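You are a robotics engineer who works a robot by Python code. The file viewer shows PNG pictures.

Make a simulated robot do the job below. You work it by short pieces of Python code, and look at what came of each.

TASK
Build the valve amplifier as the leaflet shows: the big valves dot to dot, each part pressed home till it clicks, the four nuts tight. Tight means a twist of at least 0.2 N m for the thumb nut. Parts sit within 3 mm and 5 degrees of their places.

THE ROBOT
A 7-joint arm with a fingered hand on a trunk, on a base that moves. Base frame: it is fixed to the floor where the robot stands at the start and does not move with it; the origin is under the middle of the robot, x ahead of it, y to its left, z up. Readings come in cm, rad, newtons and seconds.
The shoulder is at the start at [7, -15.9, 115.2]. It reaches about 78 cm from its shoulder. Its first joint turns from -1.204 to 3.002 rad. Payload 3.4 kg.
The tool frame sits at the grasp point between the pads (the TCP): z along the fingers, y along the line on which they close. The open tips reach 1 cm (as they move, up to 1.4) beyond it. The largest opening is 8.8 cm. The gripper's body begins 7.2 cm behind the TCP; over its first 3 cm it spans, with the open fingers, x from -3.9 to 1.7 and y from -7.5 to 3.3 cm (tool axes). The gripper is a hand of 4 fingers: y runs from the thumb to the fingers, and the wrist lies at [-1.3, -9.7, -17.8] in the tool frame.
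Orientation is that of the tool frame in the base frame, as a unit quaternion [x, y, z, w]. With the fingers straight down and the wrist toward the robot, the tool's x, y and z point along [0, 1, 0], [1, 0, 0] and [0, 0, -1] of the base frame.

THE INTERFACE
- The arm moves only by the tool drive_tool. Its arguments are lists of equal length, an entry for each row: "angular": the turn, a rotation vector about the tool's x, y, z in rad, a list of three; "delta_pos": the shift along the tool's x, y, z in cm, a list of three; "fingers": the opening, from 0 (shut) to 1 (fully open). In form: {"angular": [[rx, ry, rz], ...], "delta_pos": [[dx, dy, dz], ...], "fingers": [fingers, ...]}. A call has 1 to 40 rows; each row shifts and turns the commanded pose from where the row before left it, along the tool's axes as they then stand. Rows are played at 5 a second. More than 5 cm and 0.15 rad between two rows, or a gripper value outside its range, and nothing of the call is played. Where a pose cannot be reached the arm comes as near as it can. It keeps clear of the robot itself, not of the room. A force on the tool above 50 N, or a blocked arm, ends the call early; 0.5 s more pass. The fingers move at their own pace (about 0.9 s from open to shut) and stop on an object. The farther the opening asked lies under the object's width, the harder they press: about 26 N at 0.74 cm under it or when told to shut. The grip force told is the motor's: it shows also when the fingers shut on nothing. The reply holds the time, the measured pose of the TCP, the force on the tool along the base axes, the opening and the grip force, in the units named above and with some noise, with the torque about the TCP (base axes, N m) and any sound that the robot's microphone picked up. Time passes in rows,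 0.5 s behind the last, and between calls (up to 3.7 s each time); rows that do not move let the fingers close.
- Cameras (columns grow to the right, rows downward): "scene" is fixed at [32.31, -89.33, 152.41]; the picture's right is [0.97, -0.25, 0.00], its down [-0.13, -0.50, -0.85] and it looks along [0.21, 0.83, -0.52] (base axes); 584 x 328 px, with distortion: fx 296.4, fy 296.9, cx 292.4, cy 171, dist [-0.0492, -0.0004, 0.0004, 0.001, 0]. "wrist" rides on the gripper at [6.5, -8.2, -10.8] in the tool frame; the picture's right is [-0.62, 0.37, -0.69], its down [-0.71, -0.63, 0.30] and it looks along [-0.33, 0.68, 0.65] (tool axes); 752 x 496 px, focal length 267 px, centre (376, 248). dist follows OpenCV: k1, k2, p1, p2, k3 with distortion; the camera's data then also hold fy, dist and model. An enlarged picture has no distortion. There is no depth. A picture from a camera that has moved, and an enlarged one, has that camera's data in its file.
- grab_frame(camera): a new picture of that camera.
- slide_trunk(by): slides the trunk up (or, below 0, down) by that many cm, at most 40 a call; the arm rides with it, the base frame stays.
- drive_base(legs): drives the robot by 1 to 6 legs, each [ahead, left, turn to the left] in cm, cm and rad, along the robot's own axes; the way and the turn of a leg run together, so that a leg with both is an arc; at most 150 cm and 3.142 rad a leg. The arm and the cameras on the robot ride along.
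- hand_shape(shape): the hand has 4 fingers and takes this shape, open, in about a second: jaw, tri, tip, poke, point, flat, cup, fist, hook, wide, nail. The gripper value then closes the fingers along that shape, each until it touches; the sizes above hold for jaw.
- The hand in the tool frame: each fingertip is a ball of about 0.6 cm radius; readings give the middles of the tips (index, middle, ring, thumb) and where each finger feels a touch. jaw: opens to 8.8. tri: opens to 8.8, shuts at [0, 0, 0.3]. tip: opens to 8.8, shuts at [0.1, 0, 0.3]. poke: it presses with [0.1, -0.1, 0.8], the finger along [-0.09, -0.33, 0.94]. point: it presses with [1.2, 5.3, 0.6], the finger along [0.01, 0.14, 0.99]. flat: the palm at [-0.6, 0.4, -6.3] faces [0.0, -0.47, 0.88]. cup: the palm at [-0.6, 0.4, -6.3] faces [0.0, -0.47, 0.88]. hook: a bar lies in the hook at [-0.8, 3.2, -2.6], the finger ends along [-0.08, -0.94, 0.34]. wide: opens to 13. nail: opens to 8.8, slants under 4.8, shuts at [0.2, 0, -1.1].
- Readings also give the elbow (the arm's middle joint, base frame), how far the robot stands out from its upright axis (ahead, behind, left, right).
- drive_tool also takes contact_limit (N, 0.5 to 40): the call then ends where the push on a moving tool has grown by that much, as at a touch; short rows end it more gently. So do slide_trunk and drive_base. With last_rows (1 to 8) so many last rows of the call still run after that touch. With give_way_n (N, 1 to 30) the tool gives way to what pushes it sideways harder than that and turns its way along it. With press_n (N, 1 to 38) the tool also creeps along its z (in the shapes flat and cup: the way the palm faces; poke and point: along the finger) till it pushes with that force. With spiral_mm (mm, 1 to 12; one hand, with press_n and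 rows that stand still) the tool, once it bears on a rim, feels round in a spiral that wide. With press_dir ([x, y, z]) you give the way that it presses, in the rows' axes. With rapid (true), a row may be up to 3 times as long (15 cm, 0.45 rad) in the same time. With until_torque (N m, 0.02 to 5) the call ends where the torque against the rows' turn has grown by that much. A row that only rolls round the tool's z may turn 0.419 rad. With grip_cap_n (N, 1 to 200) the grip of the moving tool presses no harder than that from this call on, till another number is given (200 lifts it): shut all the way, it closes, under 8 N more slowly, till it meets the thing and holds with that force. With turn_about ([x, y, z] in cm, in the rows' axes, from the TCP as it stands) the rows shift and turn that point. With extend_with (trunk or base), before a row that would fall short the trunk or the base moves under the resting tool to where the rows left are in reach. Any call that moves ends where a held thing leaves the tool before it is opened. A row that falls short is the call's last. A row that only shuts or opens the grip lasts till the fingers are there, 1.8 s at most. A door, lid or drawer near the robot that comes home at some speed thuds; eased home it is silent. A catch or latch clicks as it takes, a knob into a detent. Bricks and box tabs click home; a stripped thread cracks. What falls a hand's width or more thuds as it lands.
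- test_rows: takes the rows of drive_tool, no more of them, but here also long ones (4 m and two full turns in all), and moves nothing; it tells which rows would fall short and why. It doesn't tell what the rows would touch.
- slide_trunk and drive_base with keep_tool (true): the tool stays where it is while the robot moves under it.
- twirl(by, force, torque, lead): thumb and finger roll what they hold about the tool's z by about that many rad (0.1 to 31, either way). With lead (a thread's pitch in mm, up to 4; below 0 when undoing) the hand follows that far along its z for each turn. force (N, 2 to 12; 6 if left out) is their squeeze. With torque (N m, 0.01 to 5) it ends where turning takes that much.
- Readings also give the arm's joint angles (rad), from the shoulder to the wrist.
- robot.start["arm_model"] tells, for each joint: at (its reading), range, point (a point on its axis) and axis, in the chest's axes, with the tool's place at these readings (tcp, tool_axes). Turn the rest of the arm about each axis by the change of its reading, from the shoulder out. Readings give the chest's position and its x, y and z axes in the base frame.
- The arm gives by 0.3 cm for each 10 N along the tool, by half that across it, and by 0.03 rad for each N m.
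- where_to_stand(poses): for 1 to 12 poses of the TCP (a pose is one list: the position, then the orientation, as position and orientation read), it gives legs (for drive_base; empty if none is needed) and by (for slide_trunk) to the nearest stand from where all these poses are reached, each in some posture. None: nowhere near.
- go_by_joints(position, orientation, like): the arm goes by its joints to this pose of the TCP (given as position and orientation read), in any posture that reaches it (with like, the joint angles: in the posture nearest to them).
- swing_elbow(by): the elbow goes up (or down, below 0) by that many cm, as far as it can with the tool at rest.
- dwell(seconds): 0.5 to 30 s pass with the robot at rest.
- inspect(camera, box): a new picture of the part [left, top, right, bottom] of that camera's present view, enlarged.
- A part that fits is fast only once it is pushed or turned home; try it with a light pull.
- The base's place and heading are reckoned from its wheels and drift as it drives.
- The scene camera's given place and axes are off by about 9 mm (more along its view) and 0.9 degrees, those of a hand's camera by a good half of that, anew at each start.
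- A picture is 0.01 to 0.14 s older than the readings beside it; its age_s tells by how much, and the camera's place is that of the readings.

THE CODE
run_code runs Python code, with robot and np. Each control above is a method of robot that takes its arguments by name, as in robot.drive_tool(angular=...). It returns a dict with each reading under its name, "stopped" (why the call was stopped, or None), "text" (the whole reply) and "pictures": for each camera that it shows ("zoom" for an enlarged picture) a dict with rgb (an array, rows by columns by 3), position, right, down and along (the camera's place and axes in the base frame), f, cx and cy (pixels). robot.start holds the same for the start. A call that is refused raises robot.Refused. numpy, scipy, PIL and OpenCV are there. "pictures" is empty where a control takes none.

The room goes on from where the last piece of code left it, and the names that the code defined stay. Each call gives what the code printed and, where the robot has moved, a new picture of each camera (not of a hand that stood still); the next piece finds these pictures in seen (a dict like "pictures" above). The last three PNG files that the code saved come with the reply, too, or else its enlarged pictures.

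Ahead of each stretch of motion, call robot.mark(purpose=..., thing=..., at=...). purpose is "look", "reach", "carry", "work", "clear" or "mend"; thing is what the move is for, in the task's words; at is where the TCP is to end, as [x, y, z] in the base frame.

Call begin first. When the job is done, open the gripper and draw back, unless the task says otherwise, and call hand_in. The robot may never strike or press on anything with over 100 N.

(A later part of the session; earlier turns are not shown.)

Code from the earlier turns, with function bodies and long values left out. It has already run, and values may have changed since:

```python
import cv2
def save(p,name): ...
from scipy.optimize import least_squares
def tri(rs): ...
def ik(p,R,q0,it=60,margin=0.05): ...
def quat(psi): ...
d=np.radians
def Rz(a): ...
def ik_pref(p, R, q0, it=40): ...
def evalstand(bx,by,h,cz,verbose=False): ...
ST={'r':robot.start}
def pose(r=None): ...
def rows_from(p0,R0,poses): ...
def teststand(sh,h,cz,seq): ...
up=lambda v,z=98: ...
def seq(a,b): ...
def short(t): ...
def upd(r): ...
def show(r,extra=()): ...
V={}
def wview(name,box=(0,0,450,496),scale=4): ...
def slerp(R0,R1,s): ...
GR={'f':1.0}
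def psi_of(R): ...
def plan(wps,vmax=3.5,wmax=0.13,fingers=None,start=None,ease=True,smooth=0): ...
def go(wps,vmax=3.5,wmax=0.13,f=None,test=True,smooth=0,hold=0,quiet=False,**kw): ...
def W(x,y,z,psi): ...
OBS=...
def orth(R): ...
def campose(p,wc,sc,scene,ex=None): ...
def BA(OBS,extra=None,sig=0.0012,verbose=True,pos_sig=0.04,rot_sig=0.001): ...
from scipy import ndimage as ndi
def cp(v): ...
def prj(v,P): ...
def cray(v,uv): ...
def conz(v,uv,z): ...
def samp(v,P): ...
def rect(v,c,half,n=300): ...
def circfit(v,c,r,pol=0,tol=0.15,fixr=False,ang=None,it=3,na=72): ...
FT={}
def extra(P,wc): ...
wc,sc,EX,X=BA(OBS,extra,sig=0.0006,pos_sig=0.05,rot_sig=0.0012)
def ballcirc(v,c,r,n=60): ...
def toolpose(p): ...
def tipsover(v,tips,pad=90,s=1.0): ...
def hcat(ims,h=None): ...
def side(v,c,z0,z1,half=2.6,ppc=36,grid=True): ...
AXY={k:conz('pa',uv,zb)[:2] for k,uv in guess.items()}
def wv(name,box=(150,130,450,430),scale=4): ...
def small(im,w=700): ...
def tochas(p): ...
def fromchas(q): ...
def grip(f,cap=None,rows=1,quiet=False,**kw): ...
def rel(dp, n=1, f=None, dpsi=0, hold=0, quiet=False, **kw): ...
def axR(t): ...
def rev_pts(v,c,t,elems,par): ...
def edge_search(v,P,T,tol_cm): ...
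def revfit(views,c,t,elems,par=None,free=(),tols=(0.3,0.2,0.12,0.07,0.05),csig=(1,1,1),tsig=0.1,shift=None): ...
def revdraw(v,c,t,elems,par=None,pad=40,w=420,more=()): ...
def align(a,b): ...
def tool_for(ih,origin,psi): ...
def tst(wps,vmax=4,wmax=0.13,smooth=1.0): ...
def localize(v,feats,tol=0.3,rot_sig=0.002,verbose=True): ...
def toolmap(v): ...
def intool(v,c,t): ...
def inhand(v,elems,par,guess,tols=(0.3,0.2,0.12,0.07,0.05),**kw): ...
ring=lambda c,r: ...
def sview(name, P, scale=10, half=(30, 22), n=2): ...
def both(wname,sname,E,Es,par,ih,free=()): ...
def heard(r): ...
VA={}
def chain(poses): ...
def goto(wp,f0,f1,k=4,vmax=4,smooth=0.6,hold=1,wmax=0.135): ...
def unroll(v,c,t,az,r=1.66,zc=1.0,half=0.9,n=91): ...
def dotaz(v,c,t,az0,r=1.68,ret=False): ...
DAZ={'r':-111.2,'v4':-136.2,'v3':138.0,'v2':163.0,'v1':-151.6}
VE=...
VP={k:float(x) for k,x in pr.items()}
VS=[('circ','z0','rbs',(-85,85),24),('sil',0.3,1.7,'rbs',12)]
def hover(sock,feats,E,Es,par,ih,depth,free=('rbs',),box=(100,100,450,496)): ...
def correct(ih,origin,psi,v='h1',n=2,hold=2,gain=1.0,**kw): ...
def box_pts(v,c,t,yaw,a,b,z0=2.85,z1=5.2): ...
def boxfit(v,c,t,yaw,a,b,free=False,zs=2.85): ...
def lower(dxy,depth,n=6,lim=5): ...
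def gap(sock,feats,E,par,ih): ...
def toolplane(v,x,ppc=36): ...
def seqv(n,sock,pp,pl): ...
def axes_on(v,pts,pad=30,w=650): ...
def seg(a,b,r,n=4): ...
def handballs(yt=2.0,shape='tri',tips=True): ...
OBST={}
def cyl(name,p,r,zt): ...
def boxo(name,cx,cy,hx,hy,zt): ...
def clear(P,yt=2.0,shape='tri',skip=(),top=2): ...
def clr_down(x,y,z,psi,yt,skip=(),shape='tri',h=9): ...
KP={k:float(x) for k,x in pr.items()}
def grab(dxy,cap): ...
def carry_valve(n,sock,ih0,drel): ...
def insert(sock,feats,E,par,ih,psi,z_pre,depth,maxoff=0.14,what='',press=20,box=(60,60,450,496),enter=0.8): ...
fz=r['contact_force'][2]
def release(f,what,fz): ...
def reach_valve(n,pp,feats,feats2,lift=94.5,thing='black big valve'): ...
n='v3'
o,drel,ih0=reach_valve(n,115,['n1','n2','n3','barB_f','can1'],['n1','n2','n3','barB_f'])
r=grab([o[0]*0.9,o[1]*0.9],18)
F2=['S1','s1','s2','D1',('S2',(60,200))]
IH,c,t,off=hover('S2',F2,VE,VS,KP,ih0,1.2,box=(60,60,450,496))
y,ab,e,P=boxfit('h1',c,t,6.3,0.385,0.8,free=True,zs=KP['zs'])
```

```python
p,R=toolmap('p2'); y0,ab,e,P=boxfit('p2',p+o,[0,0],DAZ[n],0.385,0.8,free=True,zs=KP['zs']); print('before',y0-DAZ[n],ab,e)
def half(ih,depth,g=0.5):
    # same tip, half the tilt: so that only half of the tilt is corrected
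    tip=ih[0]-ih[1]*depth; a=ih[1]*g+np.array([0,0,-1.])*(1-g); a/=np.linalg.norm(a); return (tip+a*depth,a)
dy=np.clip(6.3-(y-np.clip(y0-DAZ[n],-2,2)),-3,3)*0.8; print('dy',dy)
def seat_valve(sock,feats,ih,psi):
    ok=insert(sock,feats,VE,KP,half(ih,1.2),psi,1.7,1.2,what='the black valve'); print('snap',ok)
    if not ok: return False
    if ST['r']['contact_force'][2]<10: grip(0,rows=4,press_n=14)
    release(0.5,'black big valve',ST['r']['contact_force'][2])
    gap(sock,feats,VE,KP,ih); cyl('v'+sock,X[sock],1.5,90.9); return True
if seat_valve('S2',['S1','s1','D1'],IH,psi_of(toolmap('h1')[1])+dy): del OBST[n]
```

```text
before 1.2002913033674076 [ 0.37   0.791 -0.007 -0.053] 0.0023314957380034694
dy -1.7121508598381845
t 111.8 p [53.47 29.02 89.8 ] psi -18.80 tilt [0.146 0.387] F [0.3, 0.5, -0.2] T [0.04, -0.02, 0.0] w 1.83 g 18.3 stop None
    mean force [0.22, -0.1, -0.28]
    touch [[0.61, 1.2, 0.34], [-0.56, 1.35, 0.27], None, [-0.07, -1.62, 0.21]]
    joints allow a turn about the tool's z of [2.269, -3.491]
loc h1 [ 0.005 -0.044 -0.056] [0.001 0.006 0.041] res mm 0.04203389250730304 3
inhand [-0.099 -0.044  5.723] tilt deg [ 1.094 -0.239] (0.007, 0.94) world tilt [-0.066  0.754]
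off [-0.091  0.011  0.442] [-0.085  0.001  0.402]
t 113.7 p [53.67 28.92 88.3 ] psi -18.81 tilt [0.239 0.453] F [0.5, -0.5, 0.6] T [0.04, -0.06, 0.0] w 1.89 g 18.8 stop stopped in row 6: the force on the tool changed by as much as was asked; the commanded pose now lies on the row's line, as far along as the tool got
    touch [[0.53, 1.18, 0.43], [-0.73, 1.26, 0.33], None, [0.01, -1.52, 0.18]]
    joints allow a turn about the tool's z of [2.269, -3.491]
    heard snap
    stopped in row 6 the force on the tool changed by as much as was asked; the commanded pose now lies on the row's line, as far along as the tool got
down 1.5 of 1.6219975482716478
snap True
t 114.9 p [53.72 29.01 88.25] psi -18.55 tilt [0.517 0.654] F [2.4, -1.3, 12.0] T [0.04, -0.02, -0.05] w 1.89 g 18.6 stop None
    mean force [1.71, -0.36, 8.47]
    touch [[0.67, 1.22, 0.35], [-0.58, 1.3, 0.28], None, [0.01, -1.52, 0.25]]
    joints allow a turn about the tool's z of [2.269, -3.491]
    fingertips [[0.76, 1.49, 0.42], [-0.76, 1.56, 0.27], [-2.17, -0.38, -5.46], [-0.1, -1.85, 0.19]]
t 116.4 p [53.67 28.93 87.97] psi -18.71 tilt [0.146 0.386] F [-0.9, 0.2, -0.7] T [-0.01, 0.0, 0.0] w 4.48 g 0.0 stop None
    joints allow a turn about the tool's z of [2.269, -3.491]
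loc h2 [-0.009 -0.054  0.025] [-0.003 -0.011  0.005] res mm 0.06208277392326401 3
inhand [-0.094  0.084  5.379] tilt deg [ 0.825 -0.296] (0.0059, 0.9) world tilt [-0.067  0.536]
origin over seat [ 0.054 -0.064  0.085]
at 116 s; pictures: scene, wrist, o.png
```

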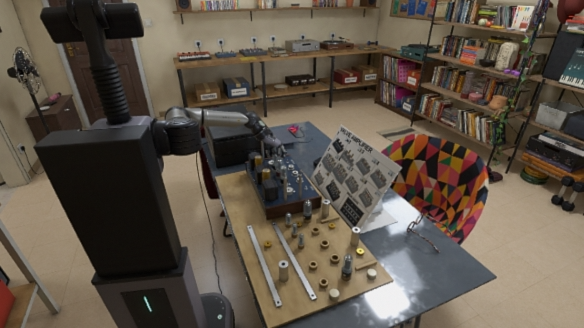

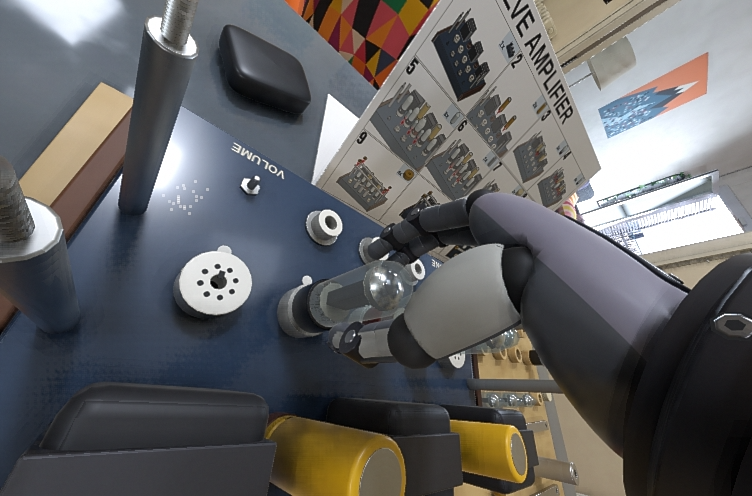

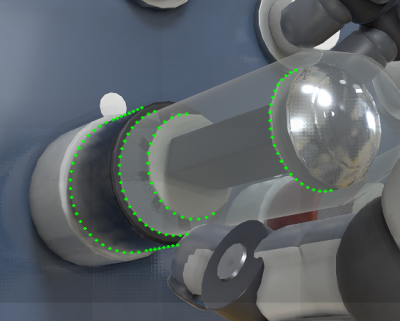

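```python
n='v4';pp=-122;pl=pp+142.5;c=VA[n];s=X['S1'];p=pose()[0]
t=chain([W(p[0],p[1],94.5,-18),W(58,14,99,-44),W(61,-8,98.5,-85),W(c[0],c[1],92,pp),W(c[0],c[1],82.2,pp),W(c[0],c[1],92,pp+14),W(61,-8,103,pp+60),W(58,9,103,pp+102),W(s[0],s[1],99,pl),W(s[0],s[1],88,pl)]); print(t)
if t is None:
    o,drel,ih0=reach_valve(n,pp,['barB_n','barA_n','n4','can1'],['barB_n','barA_n','can1'])
```

```text
None
clear (1.8, 'v4')
t 121.7 p [ 65.37 -30.78  86.73] psi -121.69 tilt [ 0. -0.] F [0.4, -0.1, -0.4] T [0.02, 0.0, 0.0] w 4.62 g 0.0 stop None
    mean force [-0.02, 0.08, -0.01]
    joints allow a turn about the tool's z of [0.349, -0.873]
    joint angles [1.4, 1.428, -1.026, 0.939, 0.679, -1.141, 1.534]
    elbow [48.28, -2.46, 112.94]
loc q [ 0.097 -0.069 -0.118] [-0.014 -0.029 -0.065] res mm 0.024617392557342802 2
seen [-0.017  0.001 -0.   ] (0.0095, 0.88)
t 122.9 p [ 65.1  -30.39  82.43] psi -121.80 tilt [ 0. -0.] F [-0.6, -0.2, 0.1] T [0.02, 0.0, -0.01] w 4.62 g 0.0 stop None
    mean force [-0.14, -0.2, 0.04]
    joints allow a turn about the tool's z of [0.175, -0.698]
loc p2 [ 0.001  0.053 -0.026] [ 0.012 -0.006 -0.012] res mm 0.005417576382768119 1
rel [ 0.05  -0.245 -6.088] (0.0079, 0.9)
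at 123 s; pictures: scene, wrist, o.png
```

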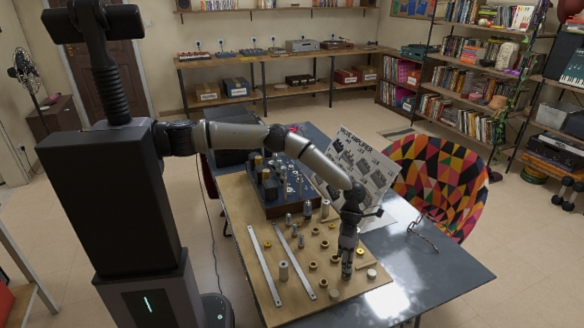

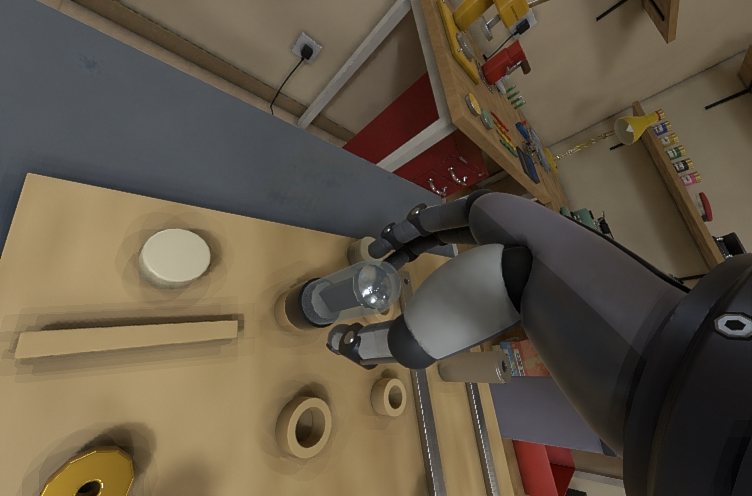

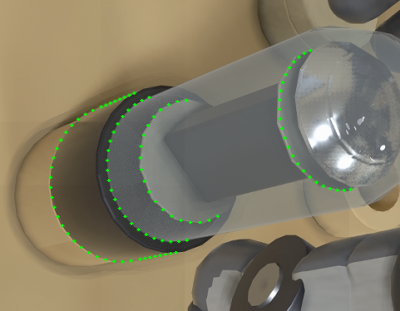

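```python
p,R=toolmap('p2'); y0,ab,e,P=boxfit('p2',p+o,[0,0],DAZ[n],0.385,0.8,free=True,zs=KP['zs']); print('before',y0-DAZ[n],ab,e)
r=grab([o[0]*0.85,o[1]*0.85],18)
psi=carry_valve(n,'S1',ih0,drel)
F1=['s1','s2','D1',('S1',(90,230))]
IH,c,t,off=hover('S1',F1,VE,VS,KP,ih0,1.2,box=(60,60,450,496))
y,ab,e,P=boxfit('h1',c,t,6.3,0.385,0.8,free=True,zs=KP['zs']); print('yaw',y,ab,e)
```

```text
before 1.3873648695311829 [ 0.32   0.787 -0.01  -0.002] 0.0021308577110505777
t 124.7 p [ 65.04 -30.65  82.28] psi -121.69 tilt [ 0. -0.] F [-0.2, -0.4, 1.1] T [-0.02, 0.0, 0.0] w 2.41 g 13.7 stop None
    touch [[0.57, 1.27, 0.24], [-0.59, 1.33, 0.41], None, [0.05, -1.46, 0.24]]
    joints allow a turn about the tool's z of [0.175, -0.698]
    fingertips [[0.68, 1.67, 0.25], [-0.82, 1.74, 0.22], [-2.11, -0.62, -4.89], [0.04, -1.77, 0.23]]
t 132.0 p [53.02 34.87 90.99] psi 20.46 tilt [-0.188  0.131] F [-1.1, 0.7, -0.7] T [-0.03, 0.01, 0.01] w 2.01 g 17.8 stop None
    mean force [0.18, -0.07, -0.58]
    touch [[0.61, 1.32, 0.31], [-0.51, 1.32, 0.23], None, [0.0, -1.44, 0.24]]
    joints allow a turn about the tool's z of [2.094, -2.793]
    joint angles [1.555, -0.353, -1.393, 1.789, 1.887, -0.791, -0.433]
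    elbow [15.46, 26.15, 114.0]
[[0.7, 1.57, 0.37], [-0.81, 1.57, 0.27], [-2.15, -0.4, -5.54], [0.04, -1.77, 0.23]]
loc h1 [-0.041 -0.011  0.003] [-0.044 -0.053 -0.081] res mm 1.4686386419191397 2
inhand [-0.281 -0.004  6.059] tilt deg [2.216 0.227] (0.0097, 0.89) world tilt [-0.373  2.161]
  wrist only tip [ 0.185 -0.309  1.235]
inhand [-0.28  -0.015  6.035] tilt deg [2.343 0.258] (0.0105, 0.8) world tilt [-0.388  2.291] {'rbs': 1.665}
  tip off [ 0.175 -0.314  1.26 ] psi 20.267209367278266
yaw 7.638943436845305 [0.416 0.746 0.03  0.005] 0.0014501390006672612
at 132 s; pictures: scene, wrist, o.png
```

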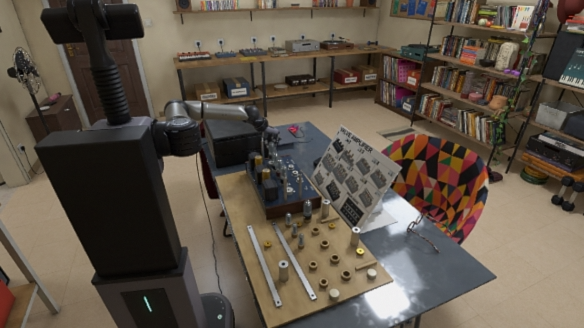

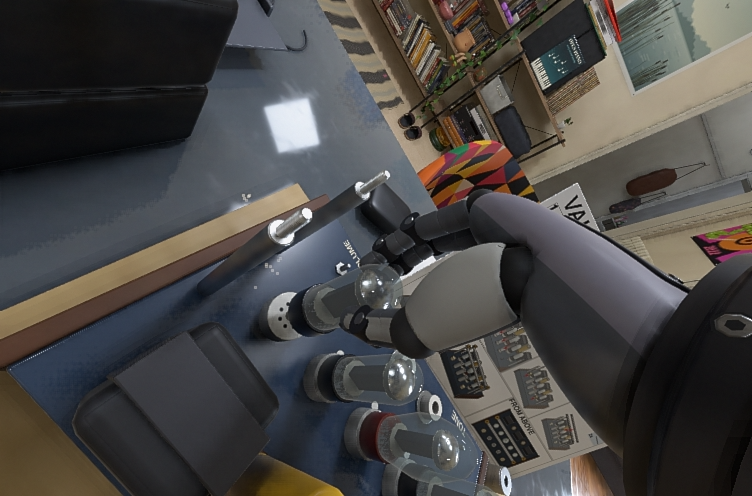

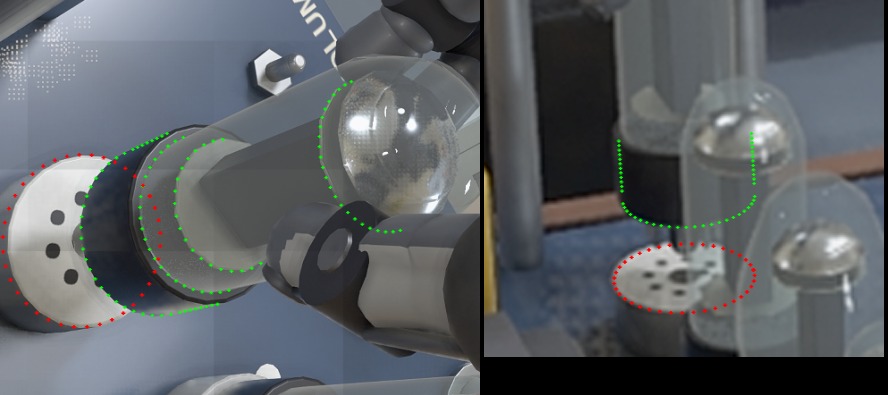

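```python
for n_,vs in (('pFL','ab'),('pFR','ab'),('pNL','bc'),('pNR','cd'),('vol','abc'),('tone','abc')):
    print(n_,[(np.round(cc[:2]-X[n_][:2],2).tolist(),round(rr,3),round(e,3)) for cc,rr,e in [circfit(v_,X[n_],0.22,0,tol=0.09) for v_ in vs]])
for n_ in ('pFL','pFR','pNL','pNR'): FT[n_]=(0.23,-1)
F1=['pFL','pFR','s3',('S1',(90,230))]
localize('h1',F1,tol=0.15)
IH,c,t=inhand('h1',VE,KP,IH); print(c-axR(t)[:,2]*1.2-X['S1'])
save(hcat([revdraw('h1',c,t,VE,KP,pad=330,w=800,more=[ring(X['S1'],1.79),ring(X['pFL'],0.23),ring(X['pFR'],0.23),ring(X['vol'],0.2)])]),'o.png')
```

```text
pFL [([-0.01, 0.09], np.float64(0.203), 0.005), ([0.02, 0.11], np.float64(0.205), 0.005)]
pFR [([0.0, 0.08], np.float64(0.2), 0.006), ([0.03, 0.08], np.float64(0.198), 0.008)]
pNL [([0.0, 0.0], np.float64(0.2), 0.001), ([0.0, 0.04], np.float64(0.201), 0.002)]
pNR [([0.0, 0.01], np.float64(0.204), 0.002), ([0.02, 0.03], np.float64(0.202), 0.002)]
vol [([-0.01, 0.06], np.float64(0.173), 0.005), ([-0.01, 0.03], np.float64(0.178), 0.006), ([-0.0, -0.01], np.float64(0.182), 0.005)]
tone [([0.05, -0.06], np.float64(0.172), 0.017), ([0.02, 0.0], np.float64(0.154), 0.006), ([0.02, 0.0], np.float64(0.139), 0.006)]
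   pFL [ 0.085 -0.033] r 0.301 e 0.010
   pFR [-0.038 -0.061] r 0.244 e 0.009
   s3 [ 0.146 -0.097] r 0.622 e 0.005
   S1 [ 0.099 -0.023] r 1.790 e 0.004
loc h1 [-0.063 -0.006  0.105] [0.161 0.2   0.045] res mm 0.2354814761261859 3
inhand [-0.282 -0.003  6.064] tilt deg [2.21  0.234] (0.0093, 0.88) world tilt [-0.116  1.952]
[ 0.092 -0.217  1.278]
at 132 s; pictures: o.png
```

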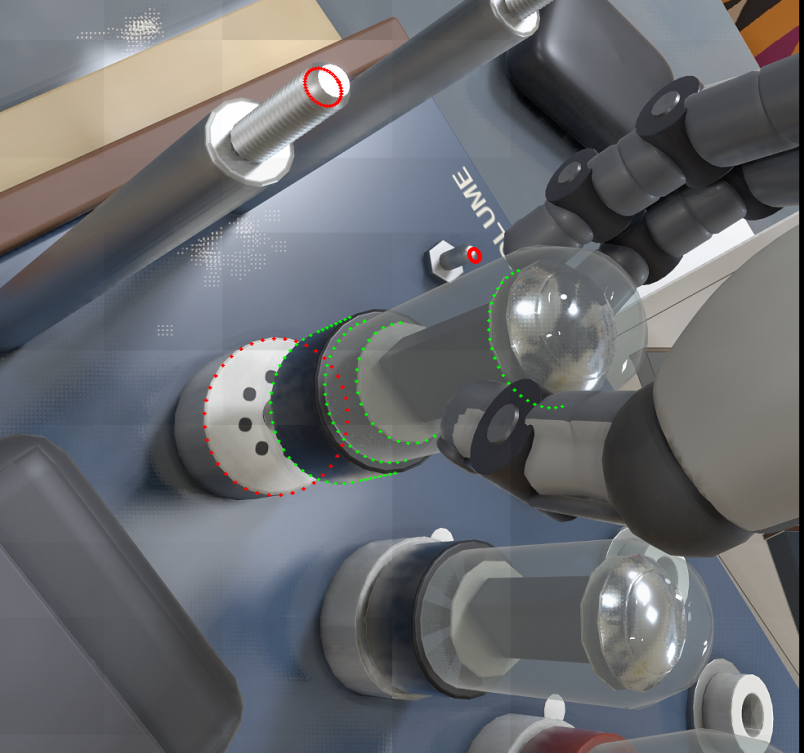

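```python
for n_,vs,r0 in (('pFL','ab',0.2),('pFR','ab',0.2),('pNL','bc',0.2),('pNR','cd',0.2),('vol','abc',0.175),('tone','bc',0.165)):
    uv={v_:prj(v_,circfit(v_,X[n_],r0,0,tol=0.08,fixr=True)[0]) for v_ in vs}
    P_,e=tri([cray(v_,u_) for v_,u_ in uv.items()]); print(n_,P_,np.round(e,3),P_-X[n_],tochas(P_)); X[n_]=P_; FT[n_]=(r0,-1)
F1=['pFL','pFR','s3','vol',('S1',(90,230))]
def localize(v,feats,tol=0.3,rot_sig=0.0015,verbose=True):
    EX.pop(v,None)
    def solve(ob):
        def f(x):
            EX[v]=x; o=cp(v)[0]
            return np.concatenate([(prj(v,X[n])-uv)/V[v]['f']*np.linalg.norm(X[n]-o)/0.015 for n,uv in ob.items()]+[x[:3]/0.15,x[3:]/rot_sig])
        s=least_squares(f,np.zeros(6),loss='soft_l1',f_scale=2); EX[v]=s.x; return s
    for ps in (0,1):
        ob={}
        for n in feats:
            ang=None
            if isinstance(n,tuple): n,ang=n
            tiny=FT[n][0]<0.25
            if tiny and ps==0: continue
            uv=prj(v,X[n]); hh,ww=V[v]['rgb'].shape[:2]
            if not(15<uv[0]<ww-15 and 15<uv[1]<hh-15): continue
            try: c,rr,e=circfit(v,X[n],*FT[n],tol=tol if ps==0 else 0.1,ang=ang,fixr=ang is not None,it=4 if ps==0 else 3)
            except Exception: continue
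            if e<0.016 and abs(rr-FT[n][0])<(0.03 if tiny else 0.05) and np.linalg.norm(c-X[n])<(0.5 if ps==0 else 0.2): ob[n]=prj(v,c)
        s=solve(ob)
    print('loc',v,s.x[:3],np.degrees(s.x[3:]),'res mm %.2f'%(np.abs(s.fun[:-6]).max()*0.15 if ob else -1),list(ob)); OBS[v]={n:tuple(uv) for n,uv in ob.items()}
localize('h1',F1)
IH,c,t=inhand('h1',VE,KP,IH); print(c-axR(t)[:,2]*1.2-X['S1'])
if seat_valve('S1',F1,IH,psi_of(toolmap('h1')[1])): del OBST[n]
```

```text
pFL [49.382 39.533 94.03 ] [0.013 0.013] [ 0.005 -0.02   0.073] [-2.998 17.159 11.569]
pFR [55.539 40.261 94.   ] [0.011 0.011] [0.    0.016 0.038] [ 3.202 17.206 11.539]
pNL [53.148  5.431 94.04 ] [0.001 0.001] [-0.027  0.008  0.079] [ -3.003 -17.15   11.578]
pNR [59.335  6.122 94.006] [0.004 0.004] [-0.02  -0.011  0.037] [  3.223 -17.143  11.544]
vol [60.664 35.789 82.34 ] [0.012 0.002 0.01 ] [ 0.044  0.142 -0.115] [ 7.804 12.198 -0.121]
tone [63.355 11.593 82.328] [0.017 0.017] [-0.    -0.     0.043] [  7.82  -12.147  -0.133]
loc h1 [-0.085  0.029 -0.065] [-0.004 -0.018  0.008] res mm 0.25 ['pFL', 'pFR', 's3', 'vol', 'S1']
inhand [-0.282 -0.004  6.061] tilt deg [2.227 0.253] (0.0093, 0.91) world tilt [-0.32  2.14]
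[ 0.135 -0.242  1.158]
t 133.0 p [52.87 35.17 90.14] psi 20.46 tilt [-0.115  0.638] F [-0.6, -0.4, 0.3] T [0.01, 0.02, -0.04] w 2.01 g 18.2 stop None
    mean force [-0.53, -0.06, -0.21]
    touch [[0.7, 1.2, 0.4], [-0.64, 1.32, 0.26], None, [-0.13, -1.45, 0.29]]
    joints allow a turn about the tool's z of [2.094, -2.793]
loc h1 [-0.015 -0.041  0.003] [-0.031  0.031 -0.004] res mm 0.27 ['pFL', 'pFR', 's3', 'vol', 'S1']
inhand [-0.15  -0.002  6.004] tilt deg [ 1.311 -0.19 ] (0.0083, 0.93) world tilt [-0.539  0.497]
off [-0.005 -0.04   0.469] [-0.046  0.106  0.527]
t 135.0 p [52.96 34.93 88.63] psi 20.46 tilt [0.016 0.827] F [0.8, 1.2, 1.4] T [-0.02, -0.04, 0.06] w 2.08 g 18.1 stop stopped in row 6: the force on the tool changed by as much as was asked; the commanded pose now lies on the row's line, as far along as the tool got
    touch [[0.61, 1.33, 0.24], [-0.6, 1.26, 0.31], None, [0.07, -1.51, 0.2]]
    joints allow a turn about the tool's z of [2.094, -2.793]
    heard snap
    stopped in row 6 the force on the tool changed by as much as was asked; the commanded pose now lies on the row's line, as far along as the tool got
down 1.5100000000000051 of 1.6981805799808398
snap True
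t 136.0 p [52.8  34.96 88.5 ] psi 20.61 tilt [-0.073  1.305] F [0.9, 1.5, 11.5] T [0.04, -0.03, 0.07] w 2.1 g 17.9 stop None
    mean force [1.14, 0.79, 7.68]
    touch [[0.57, 1.34, 0.32], [-0.53, 1.29, 0.44], None, [-0.02, -1.55, 0.19]]
    joints allow a turn about the tool's z of [2.094, -2.793]
    fingertips [[0.74, 1.46, 0.23], [-0.64, 1.62, 0.31], [-2.15, -0.4, -5.54], [-0.01, -1.82, 0.18]]
t 137.5 p [52.92 35.01 88.22] psi 20.36 tilt [-0.07   1.304] F [-0.1, 0.5, 0.5] T [-0.01, 0.0, 0.02] w 4.42 g 0.0 stop None
    joints allow a turn about the tool's z of [2.094, -2.793]
loc h2 [ 0.003  0.023 -0.023] [-0.033  0.036  0.095] res mm 0.18 ['pFL', 'pFR', 'vol', 'S1']
inhand [-0.137  0.062  5.656] tilt deg [ 1.56  -0.331] (0.0072, 0.88) world tilt [-0.721  0.287]
origin over seat [ 0.063 -0.019  0.122]
at 138 s; pictures: scene, wrist, o.png
```

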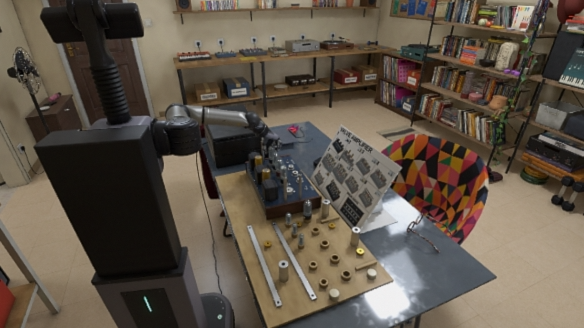

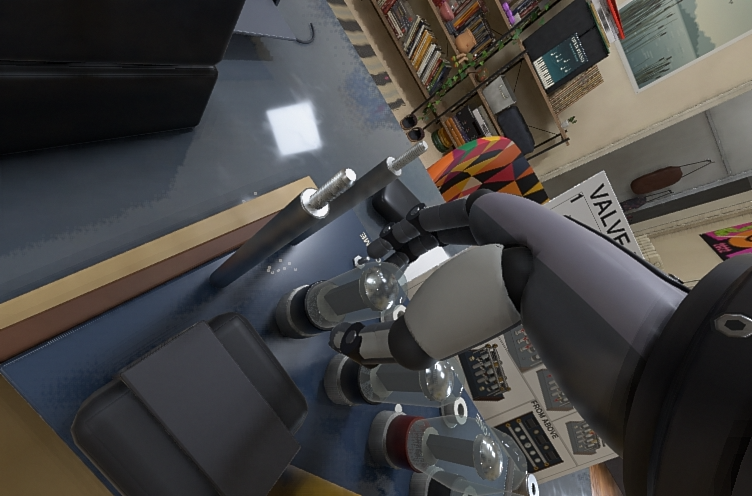

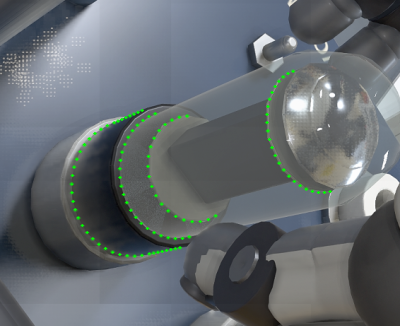

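```python
n='v1';pp=-150;pl=pp+157.9;c=VA[n];s=X['S5'];p=pose()[0]
wp=[W(p[0],p[1],95.5,20),W(56,22,99,-30),W(59,6,98.5,-105),W(c[0],c[1],94,pp),W(c[0],c[1],87,pp)]
print([clear(P,2.9,top=1)[0] for P in plan(wp,4,0.135,smooth=0.5)[::2]])
t=chain(wp+[W(c[0],c[1],82.2,pp),W(c[0],c[1],93,pp),W(60,-1,103,pp+45),W(57,8,103,pl-20),W(s[0],s[1],100,pl),W(s[0],s[1],88,pl)]); print(t)
if t is None:
    robot.mark(purpose='reach',thing='last black big valve',at=[float(c[0]),float(c[1]),82.3])
    r=goto(wp,0.5,0.53,smooth=0.5,hold=2)
    v=wview('q',(60,60,450,496)); localize('q',['n1','n2','n3','barB_f','can3','barA_f','pNR'])
    c1,t,pr,q=revfit(['q'],c,[0,0],VE,KP,csig=(1,1,0.001),tsig=0.001,tols=(0.25,0.15,0.1,0.07,0.05)); print('seen',c1-c,q)
    p,R=toolmap('q'); print(c1-p)
    sview('sc',p+[0,0,8]); save(small(V['sc'],700),'o.png')
```

```text
[(0.8, 'vS1'), (4.2, 'vS1'), (5.2, 'vS2'), (6.3, 'r'), (6.8, 'r'), (6.8, 'r'), (7.0, 'pNR'), (4.7, 'pNR'), (3.7, 'pNR'), (4.0, 'pNR'), (2.3, 'pNR'), (3.5, 'pNR'), (4.9, 'pNR'), (1.8, 'v1')]
None
t 143.4 p [60.6  -1.26 86.97] psi -149.85 tilt [-0.244 -0.653] F [0.7, 0.5, -0.1] T [0.0, 0.0, -0.03] w 4.6 g 0.1 stop None
    mean force [0.27, 0.14, -0.47]
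    joints allow a turn about the tool's z of [1.047, -1.745]
    joint angles [1.485, 0.709, -1.241, 1.279, 1.0, -1.646, 2.169]
    elbow [42.47, 16.09, 112.83]
loc q [ 0.052  0.076 -0.05 ] [-0.023  0.03  -0.057] res mm 0.31 ['n1', 'n2', 'n3', 'barB_f', 'can3', 'barA_f']
seen [-0.051 -0.004 -0.   ] (0.0099, 0.91)
[ -0.255  -0.241 -10.682]
at 143 s; pictures: scene, wrist, o.png
```

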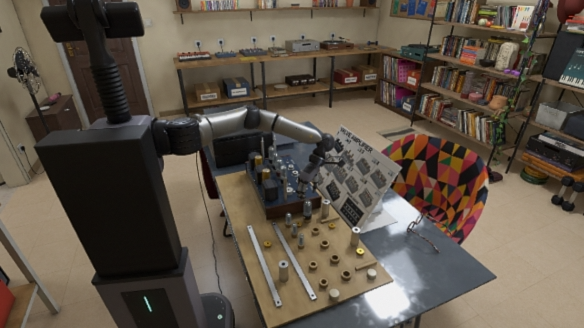

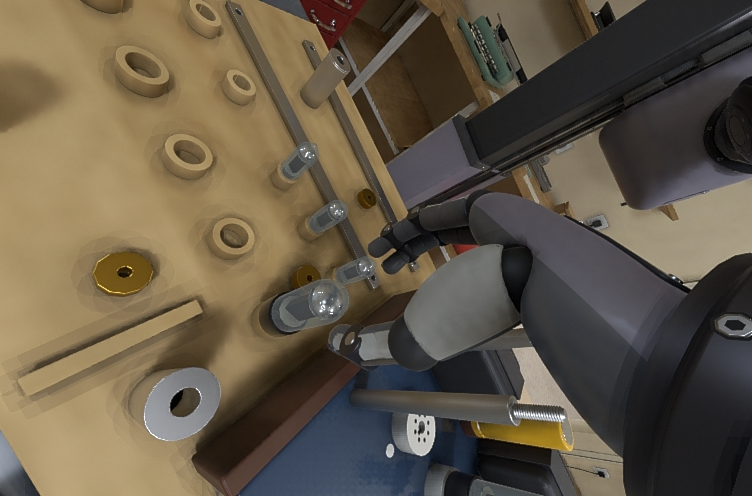

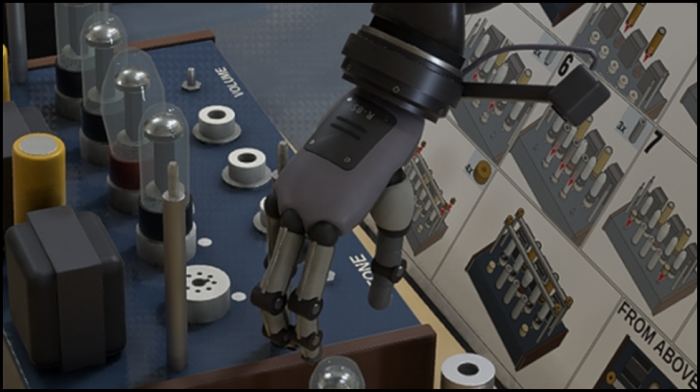

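```python
r=rel([0.6*(c1[0]-p[0]),0.6*(c1[1]-p[1]),82.3-p[2]],n=4,hold=2)
v=wview('p2',(60,60,450,496)); localize('p2',['n1','n2','n3','barB_f','can3'],verbose=False); p,R=toolmap('p2')
c2,t,pr,q=revfit(['p2'],c1,[0,0],VE,KP,csig=(1,1,0.001),tsig=0.001,tols=(0.2,0.15,0.1,0.07,0.05)); o=c2-p; print('rel',o,q)
drel=DAZ[n]-psi_of(R); ih0=(np.array([-0.15,0,(R.T@o)[2]-0.05]),np.array([0,0,-1.]))
y0,ab,e,P=boxfit('p2',c2,[0,0],DAZ[n],0.385,0.8,free=True,zs=KP['zs']); print('before',y0-DAZ[n],ab,e)
assert np.hypot(*o[:2])<0.35 and q[0]<0.015
r=grab([o[0]*0.85,o[1]*0.85],18)
robot.mark(purpose='carry',thing='last black big valve',at=[float(s[0]),float(s[1]),88.4])
pl=6.31-drel; r=rel([0,0,2.6],n=3,quiet=True); tgt=tool_for(ih0,s+[0,0,2.3],pl); p=pose()[0]
wp=[W(p[0],p[1]-0.3,94,pp+3),W(60.5,-1.5,103,pp+55),W(57,7,103.3,pl-35),(tgt[0]+[0,0,11],tgt[1]),tgt]
PP=plan(wp,4,0.135,smooth=0.6); print([clear(P,1.7,skip=('v1',),top=1)[0] for P in PP[::2]])
print('valve to posts',min(np.hypot(max(0,np.hypot(*(P[0]-X[k])[:2])-2.0),max(0,P[0][2]-7.3-94)) for P in PP for k in ('pNL','pNR')))
r=goto(wp,0,0,smooth=0.6,hold=3); print(r['fingertips'])
F5=['s1','s2','s3','tone','pNL','pNR',('S5',(90,230))]
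IH,c,t,off=hover('S5',F5,VE,VS,KP,ih0,1.2,box=(60,60,450,496))
y,ab,e,P=boxfit('h1',c,t,6.3,0.385,0.8,free=True,zs=KP['zs']); print('yaw',y,ab,e)
```

```text
t 145.0 p [60.62 -1.49 82.29] psi -149.85 tilt [-0.244 -0.653] F [0.5, -0.3, 0.6] T [0.0, 0.01, 0.0] w 4.6 g 0.2 stop None
    mean force [0.05, -0.31, -0.32]
    joints allow a turn about the tool's z of [1.047, -1.571]
loc p2 [0.025 0.184 0.014] [-0.026 -0.002 -0.083] res mm 0.16 ['n1', 'n2', 'n3', 'barB_f', 'can3']
rel [-0.211  0.047 -6.068] (0.0075, 0.92)
before 4.292585606914855 [ 0.359  0.789 -0.019  0.012] 0.0055634144282076334
t 146.7 p [60.39 -1.33 82.43] psi -149.85 tilt [-0.244 -0.653] F [0.2, -0.2, 0.5] T [-0.03, 0.05, -0.02] w 2.42 g 18.0 stop None
    touch [[0.62, 1.42, 0.3], [-0.74, 1.4, 0.32], None, [0.08, -1.36, 0.17]]
    joints allow a turn about the tool's z of [1.047, -1.571]
    fingertips [[0.63, 1.71, 0.38], [-0.79, 1.67, 0.29], [-2.11, -0.56, -4.94], [-0.07, -1.81, 0.14]]
[(3.6, 'pNR'), (5.9, 'pNR'), (6.3, 'pNR'), (7.3, 'pNR'), (9.0, 'pNR'), (9.2, 'pNR'), (8.6, 'pNR'), (8.5, 'pNR'), (8.4, 'pNR'), (8.3, 'pNR'), (7.9, 'pNR'), (7.9, 'pNR'), (4.3, 'pNR'), (1.8, 'pNR')]
valve to posts 1.9156332927343889
t 154.5 p [55.19 11.16 90.81] psi 8.44 tilt [0.039 0.572] F [0.8, 0.2, 0.4] T [0.01, -0.03, 0.0] w 2.18 g 17.2 stop None
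    mean force [0.24, -0.3, -0.73]
    touch [[0.61, 1.29, 0.25], [-0.69, 1.28, 0.19], None, [0.18, -1.49, 0.13]]
    joints allow a turn about the tool's z of [3.665, -6.109]
    joint angles [2.826, 0.525, -1.033, 2.332, 0.265, 0.443, -0.033]
    elbow [37.43, 5.42, 136.71]
[[0.77, 1.63, 0.31], [-0.79, 1.62, 0.2], [-2.04, -0.41, -5.45], [0.08, -1.74, 0.15]]
loc h1 [-0.018 -0.002 -0.011] [ 0.079  0.01  -0.019] res mm 0.27 ['s1', 's2', 's3', 'tone', 'S5']
inhand [-0.023  0.092  6.11 ] tilt deg [ 1.092 -0.578] (0.0056, 0.9) world tilt [-0.64   0.355]
  wrist only tip [-0.263  0.402  1.001]
inhand [0.026 0.019 5.921] tilt deg [ 1.42  -1.033] (0.011, 0.72) world tilt [-1.138  0.614] {'rbs': 1.66}
  tip off [-0.333  0.433  1.191] psi 8.337797266435905
yaw 1.7804949200935023 [0.413 0.725 0.01  0.009] 0.0019772365278309537
at 155 s; pictures: scene, wrist, o.png
```

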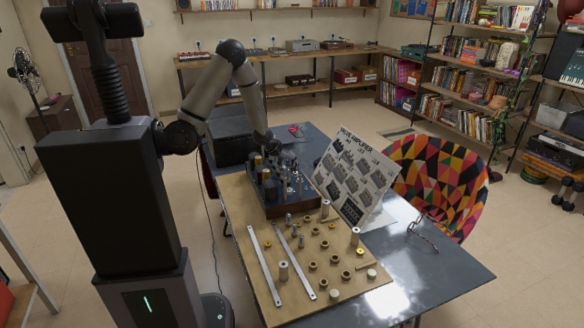

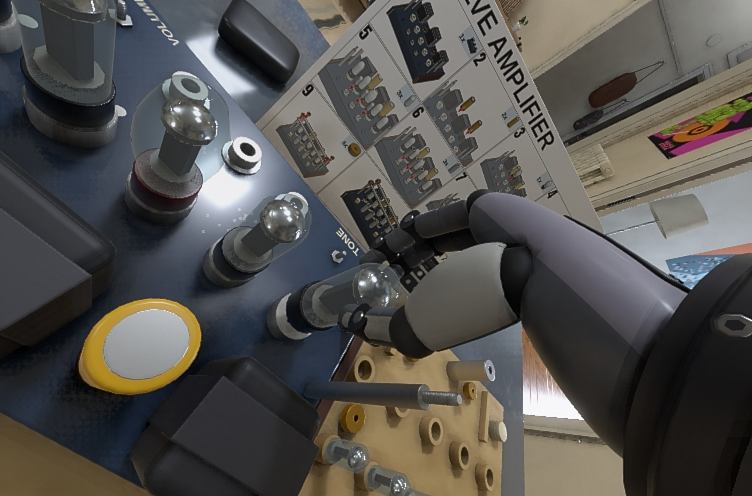

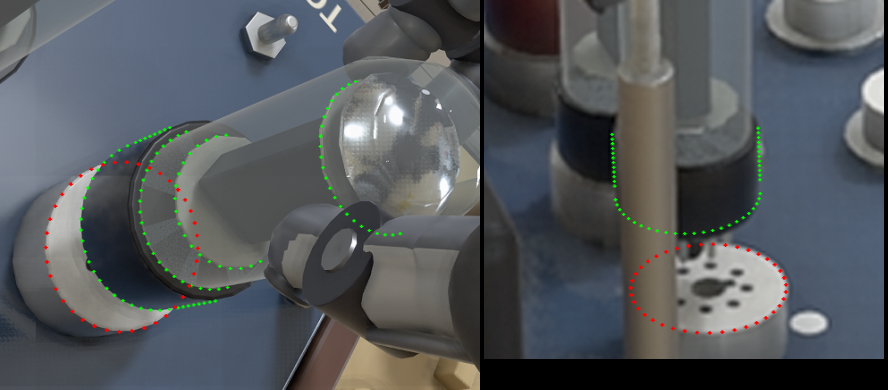

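```python
IH,c,t=inhand('h1',VE,KP,ih0)
def plane_patch(v,c,t,yaw,z,half=1.5,n=300):
    g=np.linspace(half,-half,n); R=axR(t)@Rz(d(yaw))
    P=np.stack(np.broadcast_arrays(g[:,None],g[None,:],z+0*g[:,None]),-1)@R.T+c
    im=samp(v,P); m=im[n//5:-n//5,n//5:-n//5]; lo,hi=np.percentile(m,1),np.percentile(m,99)
    im=np.clip((im-lo)/(hi-lo)*230+10,0,255).astype(np.uint8).copy()
    for k in range(12):
        a=k*np.pi/6; cv2.circle(im,(int(n/2-np.sin(a)*1.28/half*n/2),int(n/2-np.cos(a)*1.28/half*n/2)),2,(255,0,0),-1)
    cv2.rectangle(im,(int(n/2-0.8/half*n/2),int(n/2-0.4/half*n/2)),(int(n/2+0.8/half*n/2),int(n/2+0.4/half*n/2)),(0,255,0),1)
    return im
def poly_phase(v,c,t,yaw,z,r,ang=(-75,75),N=12):
    o=cp(v)[0]; R=axR(t); ol=R.T@(o-c); az=np.arctan2(ol[1],ol[0]); th=az+np.radians(np.linspace(ang[0],ang[1],150))
    U=np.stack([np.cos(th),np.sin(th),0*th],-1); rr=r+np.linspace(-0.09,0.09,37)
    I=samp(v,(U[:,None,:]*rr[None,:,None]+[0,0,z])@R.T+c).mean(2); g=np.abs(ndi.gaussian_filter(I,(0.7,1.5),order=(0,1)))
    w=np.maximum(g-0.6*g.max(1,keepdims=True),0); rad=(w*rr).sum(1)/w.sum(1)
    best=[]
    for ph in np.arange(-15,15,0.25):
        a=((th-d(yaw+ph))%(2*np.pi/N))-np.pi/N; m=r*1.012*np.cos(np.pi/N)/np.cos(a)
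        A=np.stack([np.ones_like(th),np.cos(th),np.sin(th)],1); e=rad-m
        w_=np.ones(len(th))
        for _ in range(4):
            co=np.linalg.lstsq(A*w_[:,None],e*w_,rcond=None)[0]; res=e-A@co; w_=1/np.sqrt(1+(res/0.008)**2)
        best.append((np.mean(np.log1p((res/0.008)**2)),ph))
    return min(best)[1],round(min(best)[0],2),round(max(best)[0],2)
for z_,r_ in ((KP['zk'],KP['rk']),(KP['zs'],KP['rs'])):
    print('before',poly_phase('p2',c2,[0,0],DAZ[n],z_,r_),'q',poly_phase('q',c1,[0,0],DAZ[n],z_,r_),'now',poly_phase('h1',c,t,6.31,z_,r_,ang=(-75,20)),poly_phase('h1',c,t,6.31,z_,r_,ang=(-20,75)))
save(np.vstack([hcat([plane_patch('p2',c2,[0,0],DAZ[n],z_),plane_patch('h1',c,t,6.31,z_)]) for z_ in (KP['zs'],KP['zk'])]),'o.png')
```

```text
inhand [-0.023  0.092  6.11 ] tilt deg [ 1.092 -0.578] (0.0056, 0.9) world tilt [-0.64   0.355]
before (np.float64(0.0), np.float64(1.05), np.float64(2.12)) q (np.float64(0.25), np.float64(0.75), np.float64(2.27)) now (np.float64(-5.25), np.float64(0.41), np.float64(1.86)) (np.float64(-6.0), np.float64(1.54), np.float64(2.12))
before (np.float64(0.75), np.float64(0.11), np.float64(1.83)) q (np.float64(0.75), np.float64(0.12), np.float64(1.83)) now (np.float64(-4.0), np.float64(0.67), np.float64(1.56)) (np.float64(-8.75), np.float64(0.83), np.float64(1.41))
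at 155 s; pictures: o.png
```

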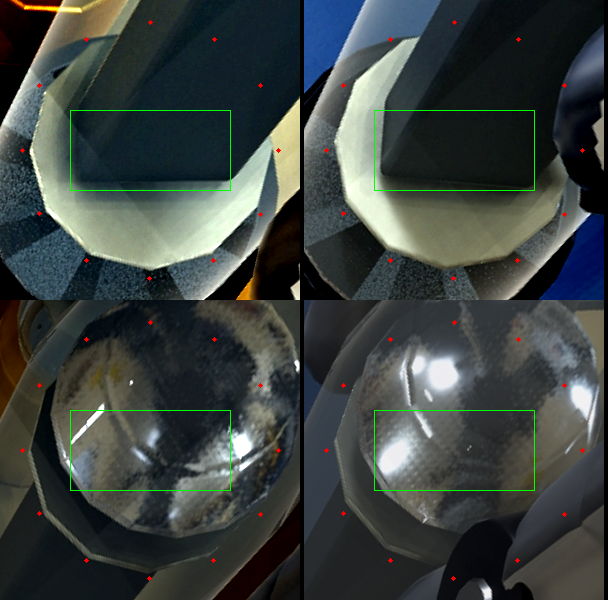

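```python
for s_,P_ in (('S4',KP),('S3',VP)):
    cc,tt,pr,q=revfit(['h1'],X[s_]+[0,0,0.08],[0,0],VE,P_,tsig=0.01,tols=(0.15,0.1,0.07,0.05)); print(s_,cc-X[s_],np.degrees(tt),q,poly_phase('h1',cc,tt,6.31,P_['zk'],P_['rk']),poly_phase('h1',cc,tt,6.31,P_['zs'],P_['rs']))
if seat_valve('S5',F5,IH,psi_of(toolmap('h1')[1])+5.0): del OBST[n]
```

```text
S4 [0.065 0.011 0.065] [-0.025 -0.21 ] (0.0068, 0.88) (np.float64(0.75), np.float64(0.68), np.float64(2.04)) (np.float64(1.25), np.float64(0.53), np.float64(1.78))
S3 [-0.084 -0.067  0.097] [-0.467  0.681] (0.0162, 0.63) (np.float64(-1.0), np.float64(0.81), np.float64(1.84)) (np.float64(-0.5), np.float64(0.54), np.float64(1.7))
t 155.4 p [55.75 10.6  90.18] psi 13.56 tilt [-0.308  0.534] F [-0.4, -0.7, -0.9] T [0.0, 0.01, -0.02] w 2.18 g 18.2 stop None
    mean force [-0.04, -0.08, -0.8]
    touch [[0.62, 1.29, 0.28], [-0.74, 1.33, 0.17], None, [0.14, -1.46, 0.2]]
    joints allow a turn about the tool's z of [3.665, -5.934]
loc h1 [ 0.077 -0.056  0.045] [ 0.03  -0.027 -0.051] res mm 0.16 ['s1', 's2', 's3', 'tone', 'S5']
inhand [-0.02   0.06   6.085] tilt deg [ 1.088 -0.338] (0.0061, 0.93) world tilt [-0.212  0.4  ]
off [ 0.107 -0.163  0.423] [ 0.07  -0.168  0.449]
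t 156.1 p [55.62 10.74 90.28] psi 13.56 tilt [-0.308  0.534] F [0.7, -0.6, 0.1] T [0.02, 0.04, 0.01] w 2.18 g 18.1 stop None
    mean force [-0.3, -0.25, -0.15]
    touch [[0.57, 1.25, 0.34], [-0.66, 1.3, 0.23], None, [0.02, -1.56, 0.21]]
    joints allow a turn about the tool's z of [3.665, -6.109]
loc h1 [-0.051 -0.043  0.036] [ 0.055  0.003 -0.013] res mm 0.19 ['s1', 's2', 's3', 'tone', 'S5']
inhand [-0.07   0.039  6.074] tilt deg [ 1.166 -0.178] (0.0062, 0.94) world tilt [-0.118  0.571]
off [0.033 0.132 0.477] [-0.016  0.07   0.512]
t 158.1 p [55.6  10.55 88.7 ] psi 13.40 tilt [-0.307  0.535] F [0.9, -0.6, 0.5] T [0.05, -0.01, 0.03] w 2.18 g 18.0 stop stopped in row 6: the force on the tool changed by as much as was asked; the commanded pose now lies on the row's line, as far along as the tool got
    touch [[0.57, 1.32, 0.33], [-0.66, 1.3, 0.12], None, [0.03, -1.5, 0.21]]
    joints allow a turn about the tool's z of [3.665, -6.109]
    heard snap
    stopped in row 6 the force on the tool changed by as much as was asked; the commanded pose now lies on the row's line, as far along as the tool got
down 1.5799999999999983 of 1.6941250743899559
snap True
t 159.1 p [55.58 10.76 88.5 ] psi 13.48 tilt [0.085 0.663] F [0.0, 0.0, 12.5] T [0.0, 0.01, -0.01] w 2.22 g 18.8 stop None
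    mean force [-0.09, 0.16, 9.21]
    touch [[0.63, 1.22, 0.3], [-0.75, 1.26, 0.19], None, [-0.05, -1.48, 0.26]]
    joints allow a turn about the tool's z of [3.665, -6.109]
    fingertips [[0.78, 1.5, 0.29], [-0.79, 1.62, 0.2], [-2.04, -0.41, -5.45], [-0.07, -1.92, 0.24]]
t 160.6 p [55.4  10.57 88.58] psi 13.33 tilt [-0.378  0.445] F [-1.2, 0.8, 0.3] T [-0.01, -0.04, -0.03] w 4.35 g 0.1 stop None
    joints allow a turn about the tool's z of [3.665, -6.109]
loc h2 [-0.181 -0.172 -0.043] [0.019 0.047 0.004] res mm 0.16 ['s2', 'tone', 'S5']
inhand [-0.042  0.237  5.938] tilt deg [ 0.966 -0.525] (0.0059, 0.91) world tilt [-0.449  0.393]
origin over seat [ 0.064 -0.028  0.092]
at 161 s; pictures: scene, wrist, o.png
```

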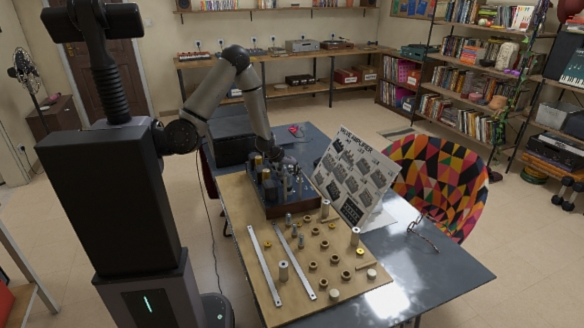

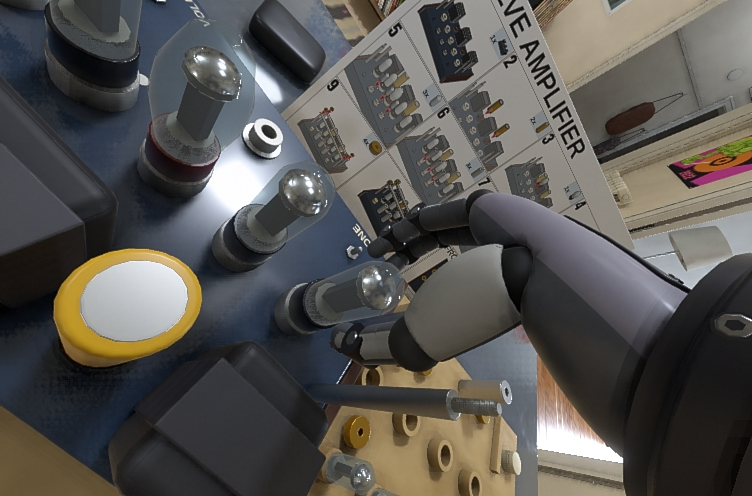

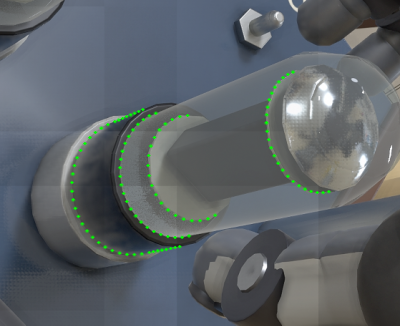

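```python
ih,c,t=inhand('h2',VE,KP,IH); print('S5 yaw',poly_phase('h2',c,t,6.31,KP['zk'],KP['rk']),poly_phase('h2',c,t,6.31,KP['zs'],KP['rs'],ang=(-75,20)))
TE=[('circ','zs','rs',(-100,100),24),('circ','zk','rk',(-85,85),24),('circ',0,'rg',(-80,80),24),('sil',0.6,3.0,'rg',14)]
TP={'zs':0.7,'rs':0.75,'zk':3.6,'rk':0.75,'rg':1.0}
ims=[side(v_,AXY['t3'],74,83,half=1.8,ppc=55) for v_ in ('e','f','q','p2','w0','pa')]
save(hcat(ims),'o.png')
for n_ in ('t1','t2','t3'): print(n_,[(ps,)+clr_down(*AXY[n_],79.3,ps,2.3,(n_,)) for ps in range(-60,130,15)])
for s_ in ('s1','s2','s3'): print(s_,[(ps,)+clr_down(*X[s_][:2],85.3,ps,2.2) for ps in range(-60,130,15)])
```

```text
inhand [-0.042  0.237  5.938] tilt deg [ 0.966 -0.525] (0.0059, 0.91) world tilt [-0.449  0.393]
S5 yaw (np.float64(2.25), np.float64(0.68), np.float64(1.99)) (np.float64(2.5), np.float64(0.85), np.float64(1.66))
t1 [(-60, -1.5, 'vS5'), (-45, 1.1, 'vS5'), (-30, 1.2, 't2'), (-15, 1.6, 't2'), (0, 2.2, 't2'), (15, 2.4, 't2'), (30, 2.7, 't2'), (45, 2.4, 'deck'), (60, 1.9, 'deck'), (75, 1.5, 't2'), (90, 1.0, 't2'), (105, 1.0, 't2'), (120, 1.4, 't2')]
t2 [(-60, -0.5, 'pNLb'), (-45, -0.6, 'pNLb'), (-30, 1.2, 't3'), (-15, 1.6, 't3'), (0, 2.2, 't3'), (15, 2.4, 't3'), (30, 2.7, 't3'), (45, 2.4, 't1'), (60, 1.5, 't1'), (75, 0.9, 't1'), (90, 0.7, 't1'), (105, 0.7, 't1'), (120, 0.8, 't1')]
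t3 [(-60, 1.4, 't2'), (-45, 2.0, 't2'), (-30, 2.8, 't2'), (-15, 3.7, 't2'), (0, 4.5, 't2'), (15, 3.9, 't2'), (30, 3.3, 't2'), (45, 2.4, 't2'), (60, 1.5, 't2'), (75, 0.8, 't2'), (90, 0.7, 't2'), (105, 0.7, 't2'), (120, 0.8, 't2')]
s1 [(-60, 2.5, 'deck'), (-45, 2.5, 'deck'), (-30, 1.3, 'pFR'), (-15, 1.6, 'vS2'), (0, 1.3, 'vS2'), (15, 1.4, 'vS2'), (30, 1.9, 'vS2'), (45, 2.4, 'vS2'), (60, 2.5, 'deck'), (75, 2.5, 'deck'), (90, 2.5, 'deck'), (105, 2.5, 'deck'), (120, 2.5, 'deck')]
s2 [(-60, 2.5, 'deck'), (-45, 2.5, 'deck'), (-30, 2.2, 'r'), (-15, 1.5, 'r_b'), (0, 1.1, 'r_b'), (15, 1.1, 'r_b'), (30, 1.6, 'r_b'), (45, 2.3, 'r'), (60, 2.5, 'deck'), (75, 2.5, 'deck'), (90, 2.5, 'deck'), (105, 2.5, 'deck'), (120, 2.5, 'deck')]
s3 [(-60, 2.5, 'deck'), (-45, 2.5, 'deck'), (-30, 2.3, 'vS4'), (-15, 1.8, 'vS4'), (0, 1.3, 'vS4'), (15, 1.3, 'vS4'), (30, 1.7, 'vS4'), (45, 2.2, 'vS4'), (60, 2.5, 'deck'), (75, 2.5, 'deck'), (90, 2.3, 'pNL'), (105, 1.5, 'pNR'), (120, 1.5, 'pNR')]
at 161 s; pictures: o.png
```

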